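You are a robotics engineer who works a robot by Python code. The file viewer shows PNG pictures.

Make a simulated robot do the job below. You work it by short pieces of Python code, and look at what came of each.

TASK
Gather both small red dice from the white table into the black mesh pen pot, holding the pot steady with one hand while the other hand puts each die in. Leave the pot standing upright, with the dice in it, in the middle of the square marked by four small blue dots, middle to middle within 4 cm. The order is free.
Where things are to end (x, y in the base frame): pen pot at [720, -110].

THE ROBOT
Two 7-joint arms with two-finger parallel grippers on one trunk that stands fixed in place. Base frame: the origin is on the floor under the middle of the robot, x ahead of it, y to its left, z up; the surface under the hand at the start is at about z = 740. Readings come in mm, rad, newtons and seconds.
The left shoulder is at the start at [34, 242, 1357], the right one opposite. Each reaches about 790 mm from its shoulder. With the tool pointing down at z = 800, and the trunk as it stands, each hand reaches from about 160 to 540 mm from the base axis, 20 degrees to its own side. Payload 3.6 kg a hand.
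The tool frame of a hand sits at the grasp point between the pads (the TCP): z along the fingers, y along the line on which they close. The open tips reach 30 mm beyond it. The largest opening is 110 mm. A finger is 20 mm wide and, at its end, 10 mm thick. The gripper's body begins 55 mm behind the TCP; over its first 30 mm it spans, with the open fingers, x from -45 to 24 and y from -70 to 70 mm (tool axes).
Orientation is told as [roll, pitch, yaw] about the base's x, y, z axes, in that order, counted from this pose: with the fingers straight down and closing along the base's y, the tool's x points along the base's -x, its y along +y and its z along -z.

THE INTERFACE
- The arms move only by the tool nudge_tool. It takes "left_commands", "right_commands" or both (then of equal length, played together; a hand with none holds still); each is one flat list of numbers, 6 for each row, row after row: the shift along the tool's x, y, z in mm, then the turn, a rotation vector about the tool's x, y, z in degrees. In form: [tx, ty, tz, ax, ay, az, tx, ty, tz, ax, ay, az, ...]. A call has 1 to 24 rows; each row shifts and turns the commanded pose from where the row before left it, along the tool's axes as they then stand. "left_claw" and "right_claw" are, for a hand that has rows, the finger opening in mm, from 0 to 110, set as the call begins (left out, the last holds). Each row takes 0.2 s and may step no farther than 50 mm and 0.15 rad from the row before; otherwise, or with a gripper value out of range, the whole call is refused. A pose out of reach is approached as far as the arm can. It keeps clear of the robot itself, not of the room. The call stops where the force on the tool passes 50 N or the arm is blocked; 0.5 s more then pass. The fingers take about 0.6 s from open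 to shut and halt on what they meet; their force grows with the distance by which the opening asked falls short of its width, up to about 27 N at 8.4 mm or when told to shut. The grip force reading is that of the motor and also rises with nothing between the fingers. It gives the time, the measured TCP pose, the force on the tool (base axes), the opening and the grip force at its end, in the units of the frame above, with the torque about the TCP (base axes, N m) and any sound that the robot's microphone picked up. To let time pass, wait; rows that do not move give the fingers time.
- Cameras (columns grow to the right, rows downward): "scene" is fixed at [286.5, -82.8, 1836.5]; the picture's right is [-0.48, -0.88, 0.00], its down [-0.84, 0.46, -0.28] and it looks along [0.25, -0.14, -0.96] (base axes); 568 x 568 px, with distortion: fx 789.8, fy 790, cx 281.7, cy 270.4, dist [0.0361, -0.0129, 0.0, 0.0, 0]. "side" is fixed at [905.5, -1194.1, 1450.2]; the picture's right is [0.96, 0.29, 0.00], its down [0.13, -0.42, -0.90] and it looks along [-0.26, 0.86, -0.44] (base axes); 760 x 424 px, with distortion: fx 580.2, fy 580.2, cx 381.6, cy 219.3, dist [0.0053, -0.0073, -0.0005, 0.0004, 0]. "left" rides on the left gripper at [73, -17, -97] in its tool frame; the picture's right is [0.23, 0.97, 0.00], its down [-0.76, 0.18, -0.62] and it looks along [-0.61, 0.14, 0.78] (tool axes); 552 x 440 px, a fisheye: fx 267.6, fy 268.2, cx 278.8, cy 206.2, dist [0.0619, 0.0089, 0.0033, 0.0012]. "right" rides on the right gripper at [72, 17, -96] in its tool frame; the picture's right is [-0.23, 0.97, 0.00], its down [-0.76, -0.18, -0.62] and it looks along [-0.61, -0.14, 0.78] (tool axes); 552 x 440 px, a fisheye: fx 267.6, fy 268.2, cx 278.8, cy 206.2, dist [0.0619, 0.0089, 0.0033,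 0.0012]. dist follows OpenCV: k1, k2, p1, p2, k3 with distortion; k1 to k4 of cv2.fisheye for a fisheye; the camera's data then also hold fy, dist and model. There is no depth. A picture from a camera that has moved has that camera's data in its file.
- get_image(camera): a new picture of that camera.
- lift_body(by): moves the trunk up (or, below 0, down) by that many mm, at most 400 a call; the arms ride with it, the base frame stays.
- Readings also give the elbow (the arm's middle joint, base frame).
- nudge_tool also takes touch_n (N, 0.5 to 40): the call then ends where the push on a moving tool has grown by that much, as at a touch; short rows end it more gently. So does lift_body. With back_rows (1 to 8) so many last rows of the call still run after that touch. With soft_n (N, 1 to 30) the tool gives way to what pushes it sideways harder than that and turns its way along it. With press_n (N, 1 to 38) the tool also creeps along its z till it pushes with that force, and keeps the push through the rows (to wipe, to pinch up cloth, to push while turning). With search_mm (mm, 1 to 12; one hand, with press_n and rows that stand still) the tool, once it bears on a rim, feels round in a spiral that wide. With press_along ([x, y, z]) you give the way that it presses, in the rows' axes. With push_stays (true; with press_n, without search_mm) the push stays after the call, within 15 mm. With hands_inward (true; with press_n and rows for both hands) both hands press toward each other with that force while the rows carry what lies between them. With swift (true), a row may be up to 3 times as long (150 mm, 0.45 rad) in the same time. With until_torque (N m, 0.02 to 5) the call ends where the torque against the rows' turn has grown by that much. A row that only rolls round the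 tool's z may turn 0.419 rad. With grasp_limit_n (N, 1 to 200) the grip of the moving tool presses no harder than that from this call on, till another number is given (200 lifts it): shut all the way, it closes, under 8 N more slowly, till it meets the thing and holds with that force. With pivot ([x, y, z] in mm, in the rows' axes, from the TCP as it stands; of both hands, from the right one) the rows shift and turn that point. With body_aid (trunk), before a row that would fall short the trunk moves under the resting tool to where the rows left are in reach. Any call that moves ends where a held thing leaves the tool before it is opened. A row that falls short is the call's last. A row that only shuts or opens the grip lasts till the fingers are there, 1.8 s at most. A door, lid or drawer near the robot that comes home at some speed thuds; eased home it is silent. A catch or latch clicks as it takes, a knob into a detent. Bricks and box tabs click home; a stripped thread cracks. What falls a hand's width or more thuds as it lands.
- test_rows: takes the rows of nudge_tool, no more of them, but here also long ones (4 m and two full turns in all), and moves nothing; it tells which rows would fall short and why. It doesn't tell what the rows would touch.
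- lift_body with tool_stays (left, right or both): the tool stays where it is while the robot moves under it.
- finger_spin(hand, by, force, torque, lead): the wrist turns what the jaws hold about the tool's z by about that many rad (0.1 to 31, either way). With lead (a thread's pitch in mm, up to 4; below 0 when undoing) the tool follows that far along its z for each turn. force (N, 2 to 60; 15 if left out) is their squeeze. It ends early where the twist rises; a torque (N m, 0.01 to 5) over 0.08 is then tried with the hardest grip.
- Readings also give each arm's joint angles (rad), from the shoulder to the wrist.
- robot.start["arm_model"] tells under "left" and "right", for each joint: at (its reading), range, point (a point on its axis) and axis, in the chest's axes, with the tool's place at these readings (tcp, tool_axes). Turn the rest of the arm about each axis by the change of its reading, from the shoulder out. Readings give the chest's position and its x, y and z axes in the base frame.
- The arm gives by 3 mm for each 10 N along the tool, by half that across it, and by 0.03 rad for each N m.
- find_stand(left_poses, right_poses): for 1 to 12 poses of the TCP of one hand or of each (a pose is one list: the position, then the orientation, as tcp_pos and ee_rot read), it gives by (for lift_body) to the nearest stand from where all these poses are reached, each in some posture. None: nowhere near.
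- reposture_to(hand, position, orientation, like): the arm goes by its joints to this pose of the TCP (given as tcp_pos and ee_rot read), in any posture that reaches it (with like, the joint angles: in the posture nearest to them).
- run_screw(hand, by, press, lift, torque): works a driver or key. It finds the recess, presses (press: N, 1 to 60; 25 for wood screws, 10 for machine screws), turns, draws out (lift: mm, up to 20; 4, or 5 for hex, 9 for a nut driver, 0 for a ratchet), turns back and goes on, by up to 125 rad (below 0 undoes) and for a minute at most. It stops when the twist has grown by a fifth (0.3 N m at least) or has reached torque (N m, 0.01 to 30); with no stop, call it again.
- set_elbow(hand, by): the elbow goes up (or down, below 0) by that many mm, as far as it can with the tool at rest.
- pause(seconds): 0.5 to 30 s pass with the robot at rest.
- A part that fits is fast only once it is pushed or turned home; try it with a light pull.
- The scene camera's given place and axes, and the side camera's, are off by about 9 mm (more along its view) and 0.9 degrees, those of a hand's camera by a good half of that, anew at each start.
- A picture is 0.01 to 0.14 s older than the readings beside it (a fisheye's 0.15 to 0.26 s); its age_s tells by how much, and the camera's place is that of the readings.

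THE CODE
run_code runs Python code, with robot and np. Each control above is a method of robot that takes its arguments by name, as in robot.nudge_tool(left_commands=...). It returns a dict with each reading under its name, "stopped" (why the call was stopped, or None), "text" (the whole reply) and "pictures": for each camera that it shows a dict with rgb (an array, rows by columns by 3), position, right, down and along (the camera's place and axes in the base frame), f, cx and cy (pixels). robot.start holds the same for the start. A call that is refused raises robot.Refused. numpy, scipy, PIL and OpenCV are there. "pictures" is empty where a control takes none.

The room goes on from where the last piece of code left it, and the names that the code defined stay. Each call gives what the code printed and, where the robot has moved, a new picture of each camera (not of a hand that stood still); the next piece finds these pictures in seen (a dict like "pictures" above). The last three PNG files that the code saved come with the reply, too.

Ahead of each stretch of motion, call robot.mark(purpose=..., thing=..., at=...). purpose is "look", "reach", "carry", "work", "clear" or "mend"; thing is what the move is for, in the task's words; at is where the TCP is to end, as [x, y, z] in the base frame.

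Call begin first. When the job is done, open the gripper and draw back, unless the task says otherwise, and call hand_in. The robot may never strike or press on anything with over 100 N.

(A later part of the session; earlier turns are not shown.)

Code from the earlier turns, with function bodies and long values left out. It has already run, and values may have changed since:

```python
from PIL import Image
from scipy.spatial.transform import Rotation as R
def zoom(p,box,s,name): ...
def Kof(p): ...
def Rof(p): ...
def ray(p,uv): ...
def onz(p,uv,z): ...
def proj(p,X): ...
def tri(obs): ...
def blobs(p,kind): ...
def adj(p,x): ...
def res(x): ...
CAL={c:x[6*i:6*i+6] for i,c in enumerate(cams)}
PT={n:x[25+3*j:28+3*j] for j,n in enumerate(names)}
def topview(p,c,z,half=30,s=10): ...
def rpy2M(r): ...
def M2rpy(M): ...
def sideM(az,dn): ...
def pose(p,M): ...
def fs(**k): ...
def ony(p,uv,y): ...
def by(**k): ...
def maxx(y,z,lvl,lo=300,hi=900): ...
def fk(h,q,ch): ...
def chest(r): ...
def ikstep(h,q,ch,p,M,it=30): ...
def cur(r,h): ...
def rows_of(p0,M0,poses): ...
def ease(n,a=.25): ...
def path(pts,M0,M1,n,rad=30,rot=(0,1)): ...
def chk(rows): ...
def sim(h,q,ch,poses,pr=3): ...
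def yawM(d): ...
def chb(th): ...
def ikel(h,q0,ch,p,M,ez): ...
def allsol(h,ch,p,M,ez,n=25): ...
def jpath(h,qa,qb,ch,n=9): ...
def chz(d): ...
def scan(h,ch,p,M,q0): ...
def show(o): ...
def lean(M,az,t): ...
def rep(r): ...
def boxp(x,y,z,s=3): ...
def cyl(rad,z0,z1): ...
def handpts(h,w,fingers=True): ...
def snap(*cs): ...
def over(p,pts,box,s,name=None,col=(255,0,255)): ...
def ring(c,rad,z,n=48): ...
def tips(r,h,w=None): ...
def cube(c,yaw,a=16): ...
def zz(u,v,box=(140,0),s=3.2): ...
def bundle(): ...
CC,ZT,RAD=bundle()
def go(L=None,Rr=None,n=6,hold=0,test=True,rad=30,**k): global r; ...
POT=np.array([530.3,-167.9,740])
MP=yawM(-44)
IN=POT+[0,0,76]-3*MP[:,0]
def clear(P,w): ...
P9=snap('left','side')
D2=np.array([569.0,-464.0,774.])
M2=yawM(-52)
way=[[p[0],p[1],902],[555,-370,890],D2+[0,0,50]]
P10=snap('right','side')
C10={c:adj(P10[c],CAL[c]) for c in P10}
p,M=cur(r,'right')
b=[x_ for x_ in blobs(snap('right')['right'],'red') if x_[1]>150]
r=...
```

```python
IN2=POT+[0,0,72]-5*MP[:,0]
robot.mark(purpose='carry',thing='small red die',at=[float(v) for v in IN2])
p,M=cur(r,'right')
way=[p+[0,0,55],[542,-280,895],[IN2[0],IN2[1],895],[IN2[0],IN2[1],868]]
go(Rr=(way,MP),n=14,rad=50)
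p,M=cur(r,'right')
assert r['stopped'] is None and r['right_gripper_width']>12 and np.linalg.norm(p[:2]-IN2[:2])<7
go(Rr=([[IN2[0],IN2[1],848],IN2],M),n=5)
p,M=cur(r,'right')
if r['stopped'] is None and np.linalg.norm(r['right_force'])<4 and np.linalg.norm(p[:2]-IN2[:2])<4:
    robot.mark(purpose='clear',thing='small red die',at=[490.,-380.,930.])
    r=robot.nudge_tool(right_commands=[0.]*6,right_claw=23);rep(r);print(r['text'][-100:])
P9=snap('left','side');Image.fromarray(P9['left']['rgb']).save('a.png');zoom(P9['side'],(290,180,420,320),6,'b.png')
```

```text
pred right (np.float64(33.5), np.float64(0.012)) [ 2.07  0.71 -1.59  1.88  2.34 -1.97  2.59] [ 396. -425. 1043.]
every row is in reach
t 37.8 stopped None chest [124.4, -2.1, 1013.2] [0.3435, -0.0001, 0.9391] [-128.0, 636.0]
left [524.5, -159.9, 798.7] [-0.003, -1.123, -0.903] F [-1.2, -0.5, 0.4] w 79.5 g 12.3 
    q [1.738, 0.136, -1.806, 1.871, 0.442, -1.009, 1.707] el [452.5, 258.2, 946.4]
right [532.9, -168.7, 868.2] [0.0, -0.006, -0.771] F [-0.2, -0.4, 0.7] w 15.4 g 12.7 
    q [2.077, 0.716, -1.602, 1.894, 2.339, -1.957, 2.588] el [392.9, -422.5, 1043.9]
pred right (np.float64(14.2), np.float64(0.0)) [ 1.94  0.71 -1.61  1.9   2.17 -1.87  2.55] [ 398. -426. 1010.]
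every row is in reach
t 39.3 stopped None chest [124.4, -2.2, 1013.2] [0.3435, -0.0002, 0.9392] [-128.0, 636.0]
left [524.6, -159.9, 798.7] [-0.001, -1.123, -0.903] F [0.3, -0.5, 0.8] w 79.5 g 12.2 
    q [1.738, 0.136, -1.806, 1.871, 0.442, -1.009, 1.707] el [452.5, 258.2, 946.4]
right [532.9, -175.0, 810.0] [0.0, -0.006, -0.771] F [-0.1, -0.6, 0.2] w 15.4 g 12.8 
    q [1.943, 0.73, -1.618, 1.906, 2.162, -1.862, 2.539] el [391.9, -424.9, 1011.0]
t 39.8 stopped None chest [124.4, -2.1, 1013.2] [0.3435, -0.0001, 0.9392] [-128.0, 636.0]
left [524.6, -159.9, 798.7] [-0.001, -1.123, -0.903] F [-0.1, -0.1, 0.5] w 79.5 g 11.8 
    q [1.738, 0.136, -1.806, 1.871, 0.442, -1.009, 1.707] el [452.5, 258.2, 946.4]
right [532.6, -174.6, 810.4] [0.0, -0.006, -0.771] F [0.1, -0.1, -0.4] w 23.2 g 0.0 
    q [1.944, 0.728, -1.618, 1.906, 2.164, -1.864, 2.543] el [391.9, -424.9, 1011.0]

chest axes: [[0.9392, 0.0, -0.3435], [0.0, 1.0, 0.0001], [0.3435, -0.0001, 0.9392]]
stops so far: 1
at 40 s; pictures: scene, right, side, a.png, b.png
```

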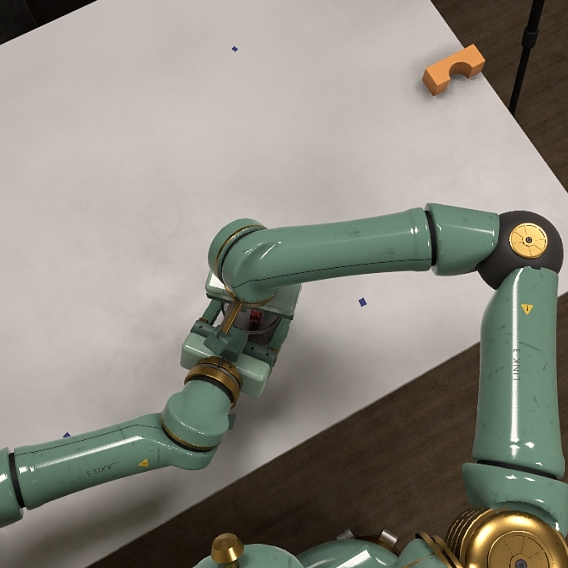

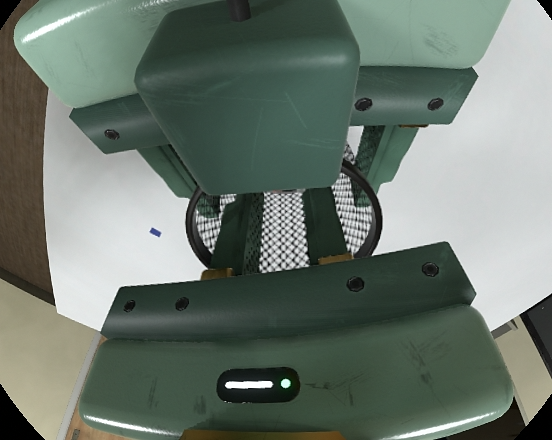

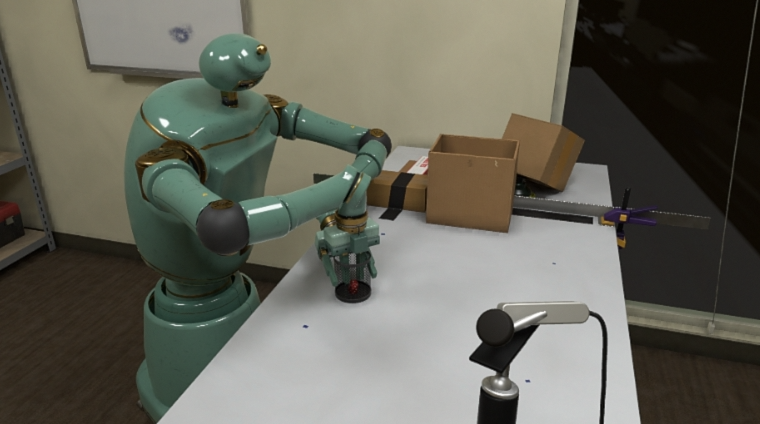

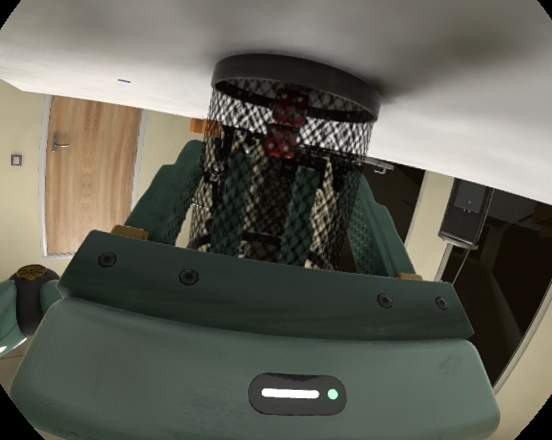

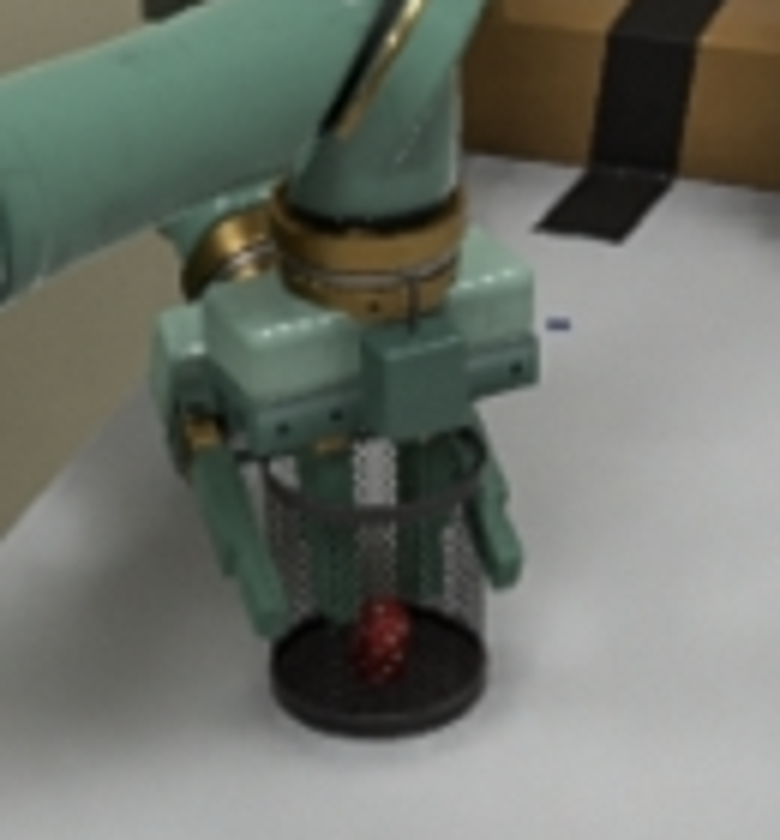

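```python
p,M=cur(r,'right')
go(Rr=([[p[0],p[1],905],[490,-380,925]],M),n=11,rad=35)
assert r['stopped'] is None
TG=np.array([718,-108.5,740]);Rz=R.from_euler('z',12,degrees=True).as_matrix()
p,M=cur(r,'left');endL=TG+Rz@(p-POT);ME=Rz@M
robot.mark(purpose='carry',thing='black mesh pen pot',at=[float(v) for v in endL])
pr_,Mr=cur(r,'right')
go(L=([p+[0,0,32],endL+[0,0,32],endL+[0,0,7]],ME,(.1,.9)),Rr=([pr_+1e-4],Mr),n=13,rad=25,right_claw=110)
```

```text
pred right (np.float64(33.5), np.float64(0.0)) [ 2.24  1.28 -1.59  1.94  2.58 -2.26  2.27] [ 255. -534. 1043.]
every row is in reach
t 42.4 stopped None chest [123.9, -0.2, 1014.5] [0.3418, -0.0002, 0.9398] [-128.0, 636.0]
left [524.5, -160.0, 798.7] [-0.001, -1.123, -0.903] F [0.2, -0.2, 0.0] w 79.5 g 12.6 
    q [1.735, 0.136, -1.808, 1.868, 0.438, -1.005, 1.707] el [447.3, 255.5, 943.9]
right [490.5, -378.6, 922.7] [0.006, -0.002, -0.771] F [0.2, 0.2, -0.5] w 23.2 g 0.0 
    q [2.231, 1.281, -1.587, 1.936, 2.566, -2.253, 2.255] el [251.4, -531.2, 1045.5]
pred left (np.float64(23.2), np.float64(0.026)) [ 1.82  0.13 -1.83  1.32  0.53 -0.58  1.5 ] [453. 255. 971.]
pred right (np.float64(0.0), np.float64(0.0)) [ 2.23  1.28 -1.59  1.94  2.56 -2.25  2.26] [ 254. -533. 1043.]
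every row is in reach
t 45.2 stopped None chest [124.1, 0.4, 1012.8] [0.3433, -0.0002, 0.9392] [-128.0, 636.0]
left [710.0, -103.4, 806.9] [0.003, -1.122, -0.699] F [0.5, 0.1, -1.8] w 79.5 g 11.7 
    q [1.841, 0.129, -1.843, 1.325, 0.539, -0.581, 1.508] el [454.8, 252.3, 974.0]
right [490.5, -379.0, 922.5] [0.004, 0.0, -0.771] F [0.4, 0.1, -0.6] w 109.9 g 0.0 
    q [2.234, 1.281, -1.587, 1.936, 2.573, -2.26, 2.258] el [251.4, -531.2, 1045.5]
at 45 s; pictures: scene, right, left, side
```

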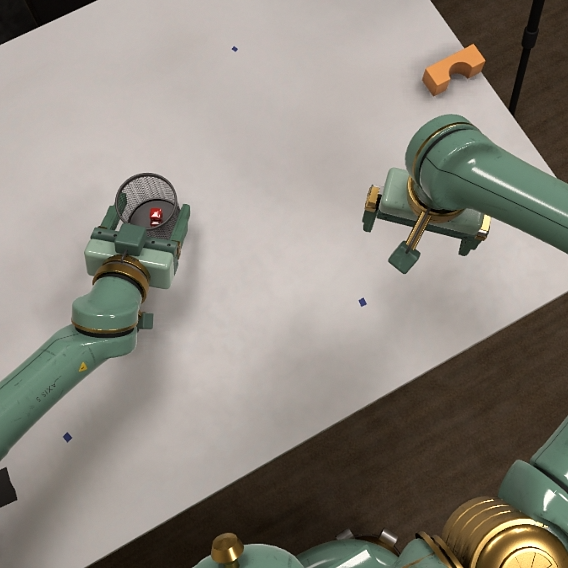

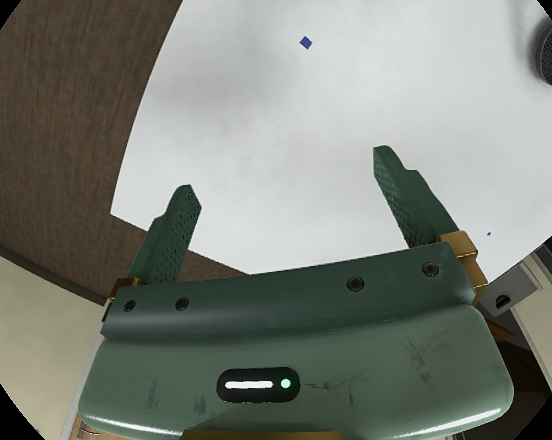

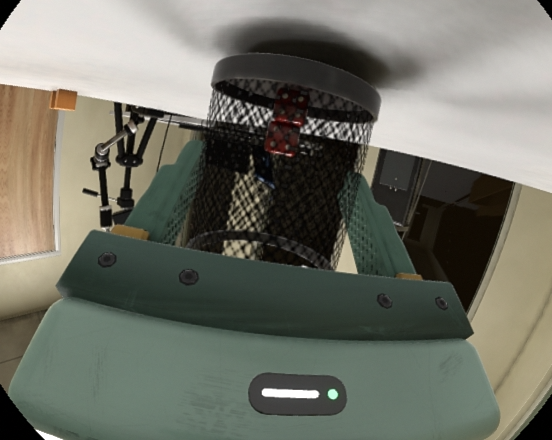

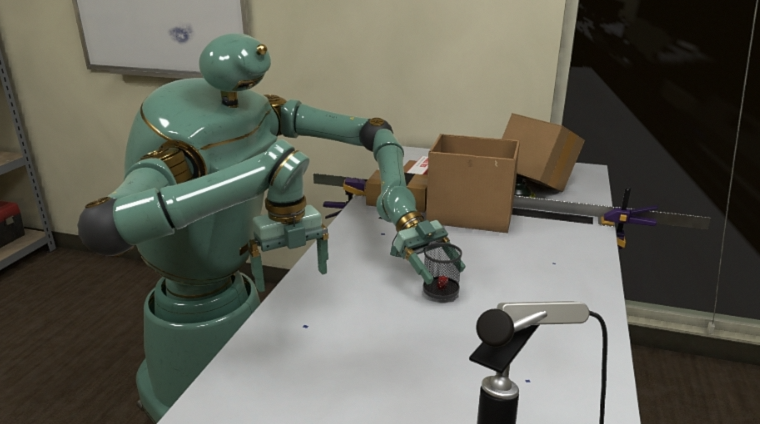

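```python
p,M=cur(r,'left')
rows=rows_of(p,M,[(p+[0,0,-d],M) for d in (2.5,4.5,6,7,8,8.8,9.5)])
r=robot.nudge_tool(left_commands=rows,touch_n=3);rep(r)
```

```text
t 46.8 stopped None chest [123.9, 0.4, 1012.8] [0.3431, -0.0002, 0.9393] [-128.0, 636.0]
left [710.7, -103.6, 799.0] [0.001, -1.125, -0.696] F [0.3, -1.4, 1.0] w 79.5 g 12.3 
    q [1.81, 0.131, -1.831, 1.318, 0.503, -0.578, 1.511] el [450.0, 254.7, 963.0]
right [490.4, -378.9, 922.5] [0.004, 0.0, -0.771] F [0.1, 1.1, -0.6] w 109.9 g 0.1 
    q [2.234, 1.281, -1.587, 1.936, 2.573, -2.258, 2.258] el [251.4, -531.2, 1045.5]
at 47 s; pictures: scene, left, side
```

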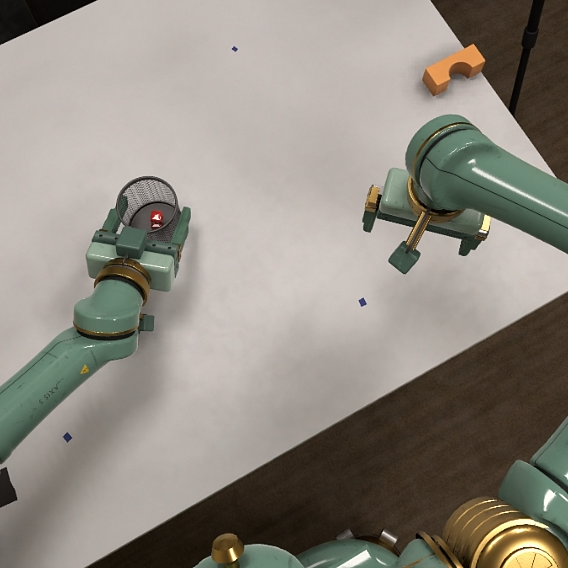

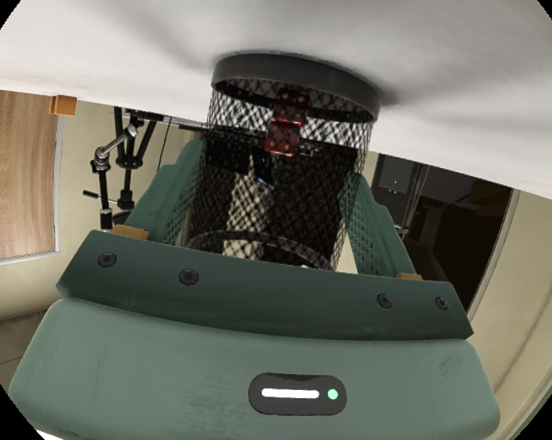

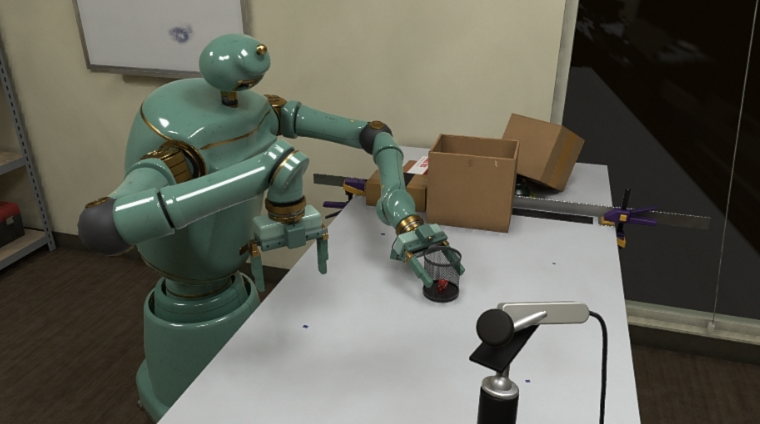

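```python
p,M=cur(r,'left');out=p-120*M[:,2]+[0,0,60]
robot.mark(purpose='clear',thing='black mesh pen pot',at=[float(v) for v in out])
r=robot.nudge_tool(left_commands=[0.]*6,left_claw=110)
assert r['left_gripper_width']>105
go(L=([p-55*M[:,2]+[0,0,10],out],M),n=7)
PF=snap('scene','side');CF={c:adj(PF[c],CAL[c]) for c in PF}
T=np.array([720,-110,740]);mid=np.mean([PT[n] for n in PT if 'dot' in n],0)
over(CF['scene'],np.vstack([ring(T,RAD,834.4),ring(T,RAD,741,24)]),(95,155,215,275),7,'a.png')
over(CF['side'],np.vstack([ring(mid,RAD,834.4,24),ring(mid,RAD,741,24)]),(390,220,490,320),8,'b.png');
```

```text
pred left (np.float64(28.0), np.float64(0.0)) [ 2.07  0.45 -1.79  1.93  0.76 -0.88  1.6 ] [ 433.  353. 1044.]
every row is in reach
t 49.3 stopped None chest [123.6, 0.5, 1013.2] [0.3425, -0.0001, 0.9395] [-128.0, 636.0]
left [628.3, -32.8, 910.8] [0.0, -1.125, -0.696] F [0.0, -0.1, -1.2] w 109.9 g 0.0 
    q [2.08, 0.459, -1.799, 1.929, 0.754, -0.873, 1.606] el [431.0, 355.2, 1045.8]
right [490.3, -378.6, 922.5] [0.004, 0.0, -0.771] F [0.9, -0.1, -0.6] w 109.9 g 0.0 
    q [2.232, 1.281, -1.587, 1.936, 2.571, -2.257, 2.258] el [253.9, -532.3, 1042.1]
at 49 s; pictures: scene, left, side, a.png, b.png
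```

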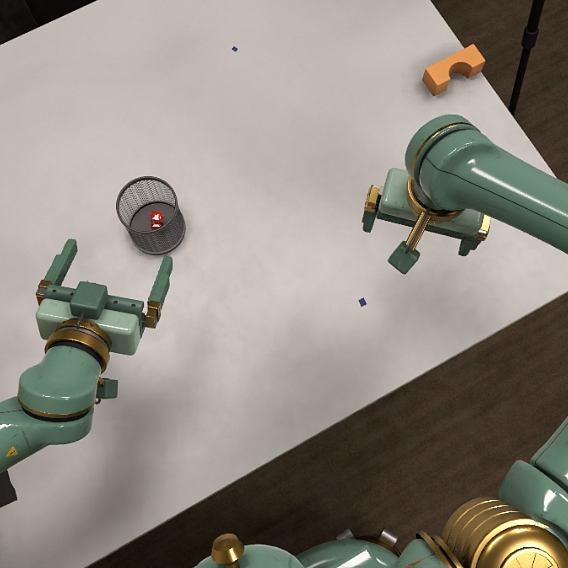

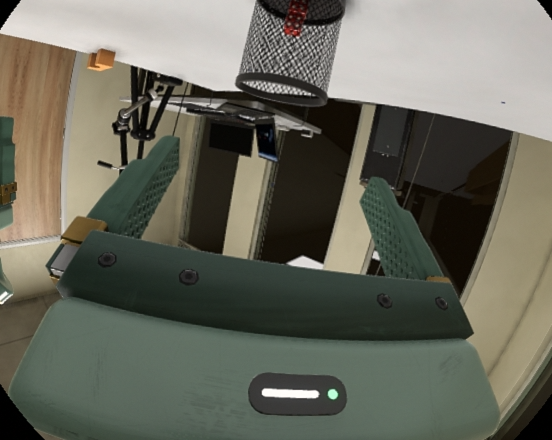

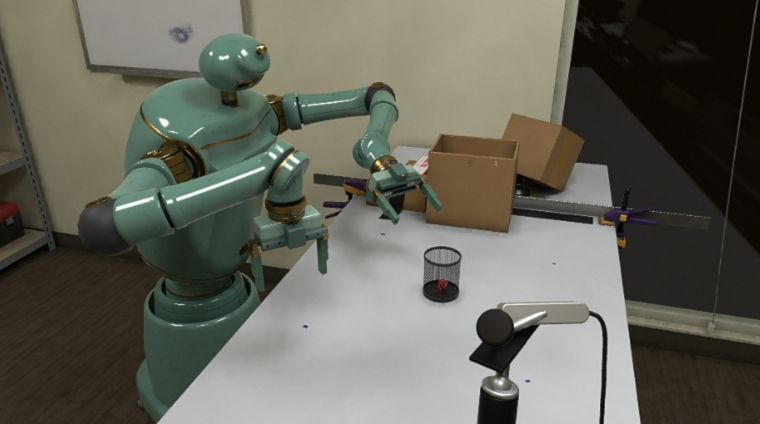

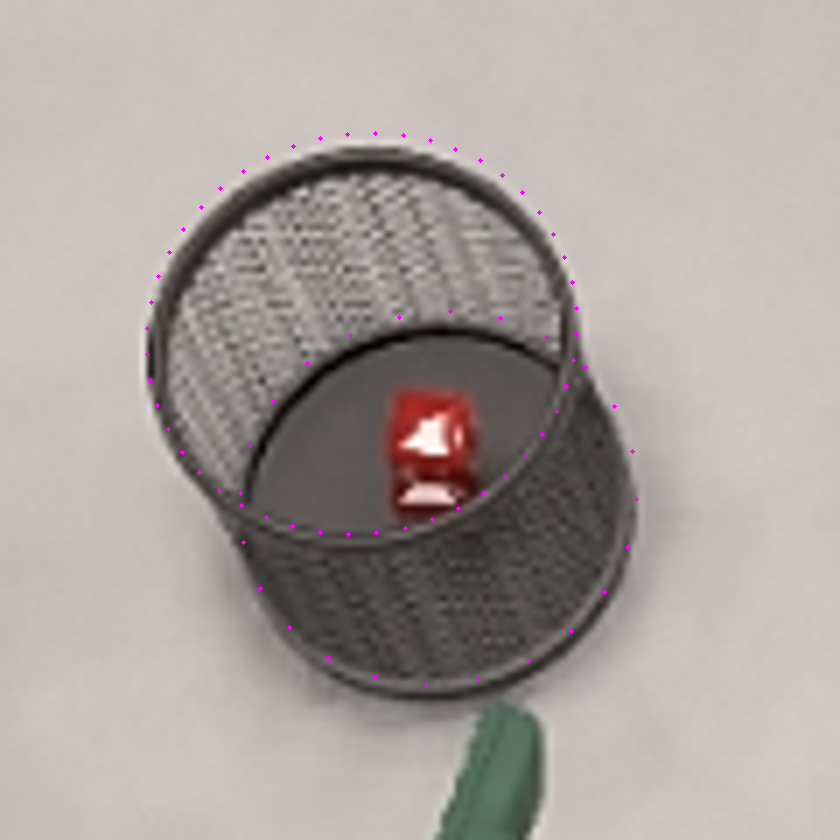

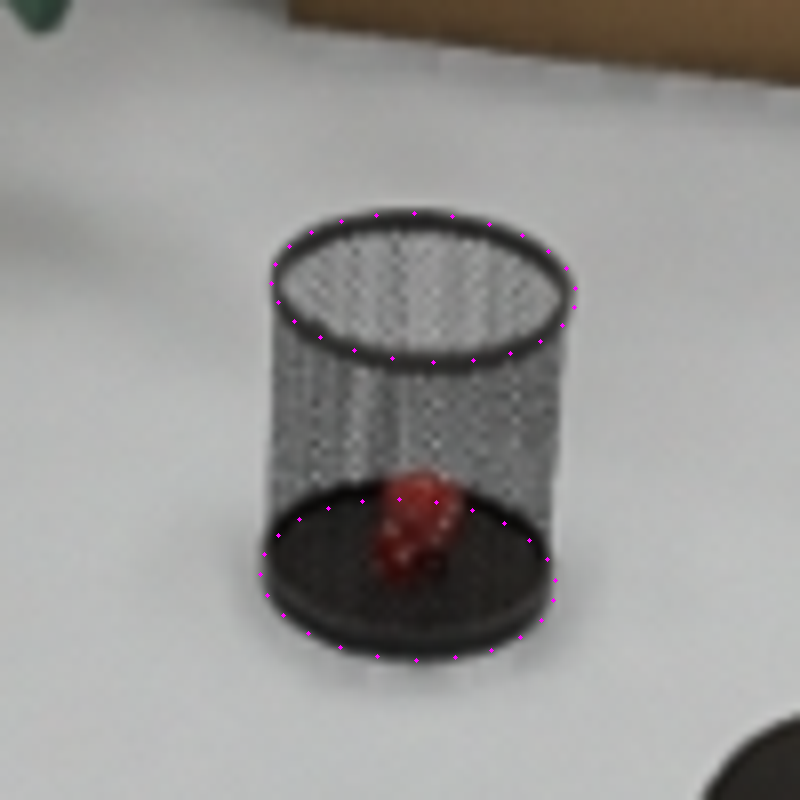

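Request:
hand_in()

```text
Handed in.
```

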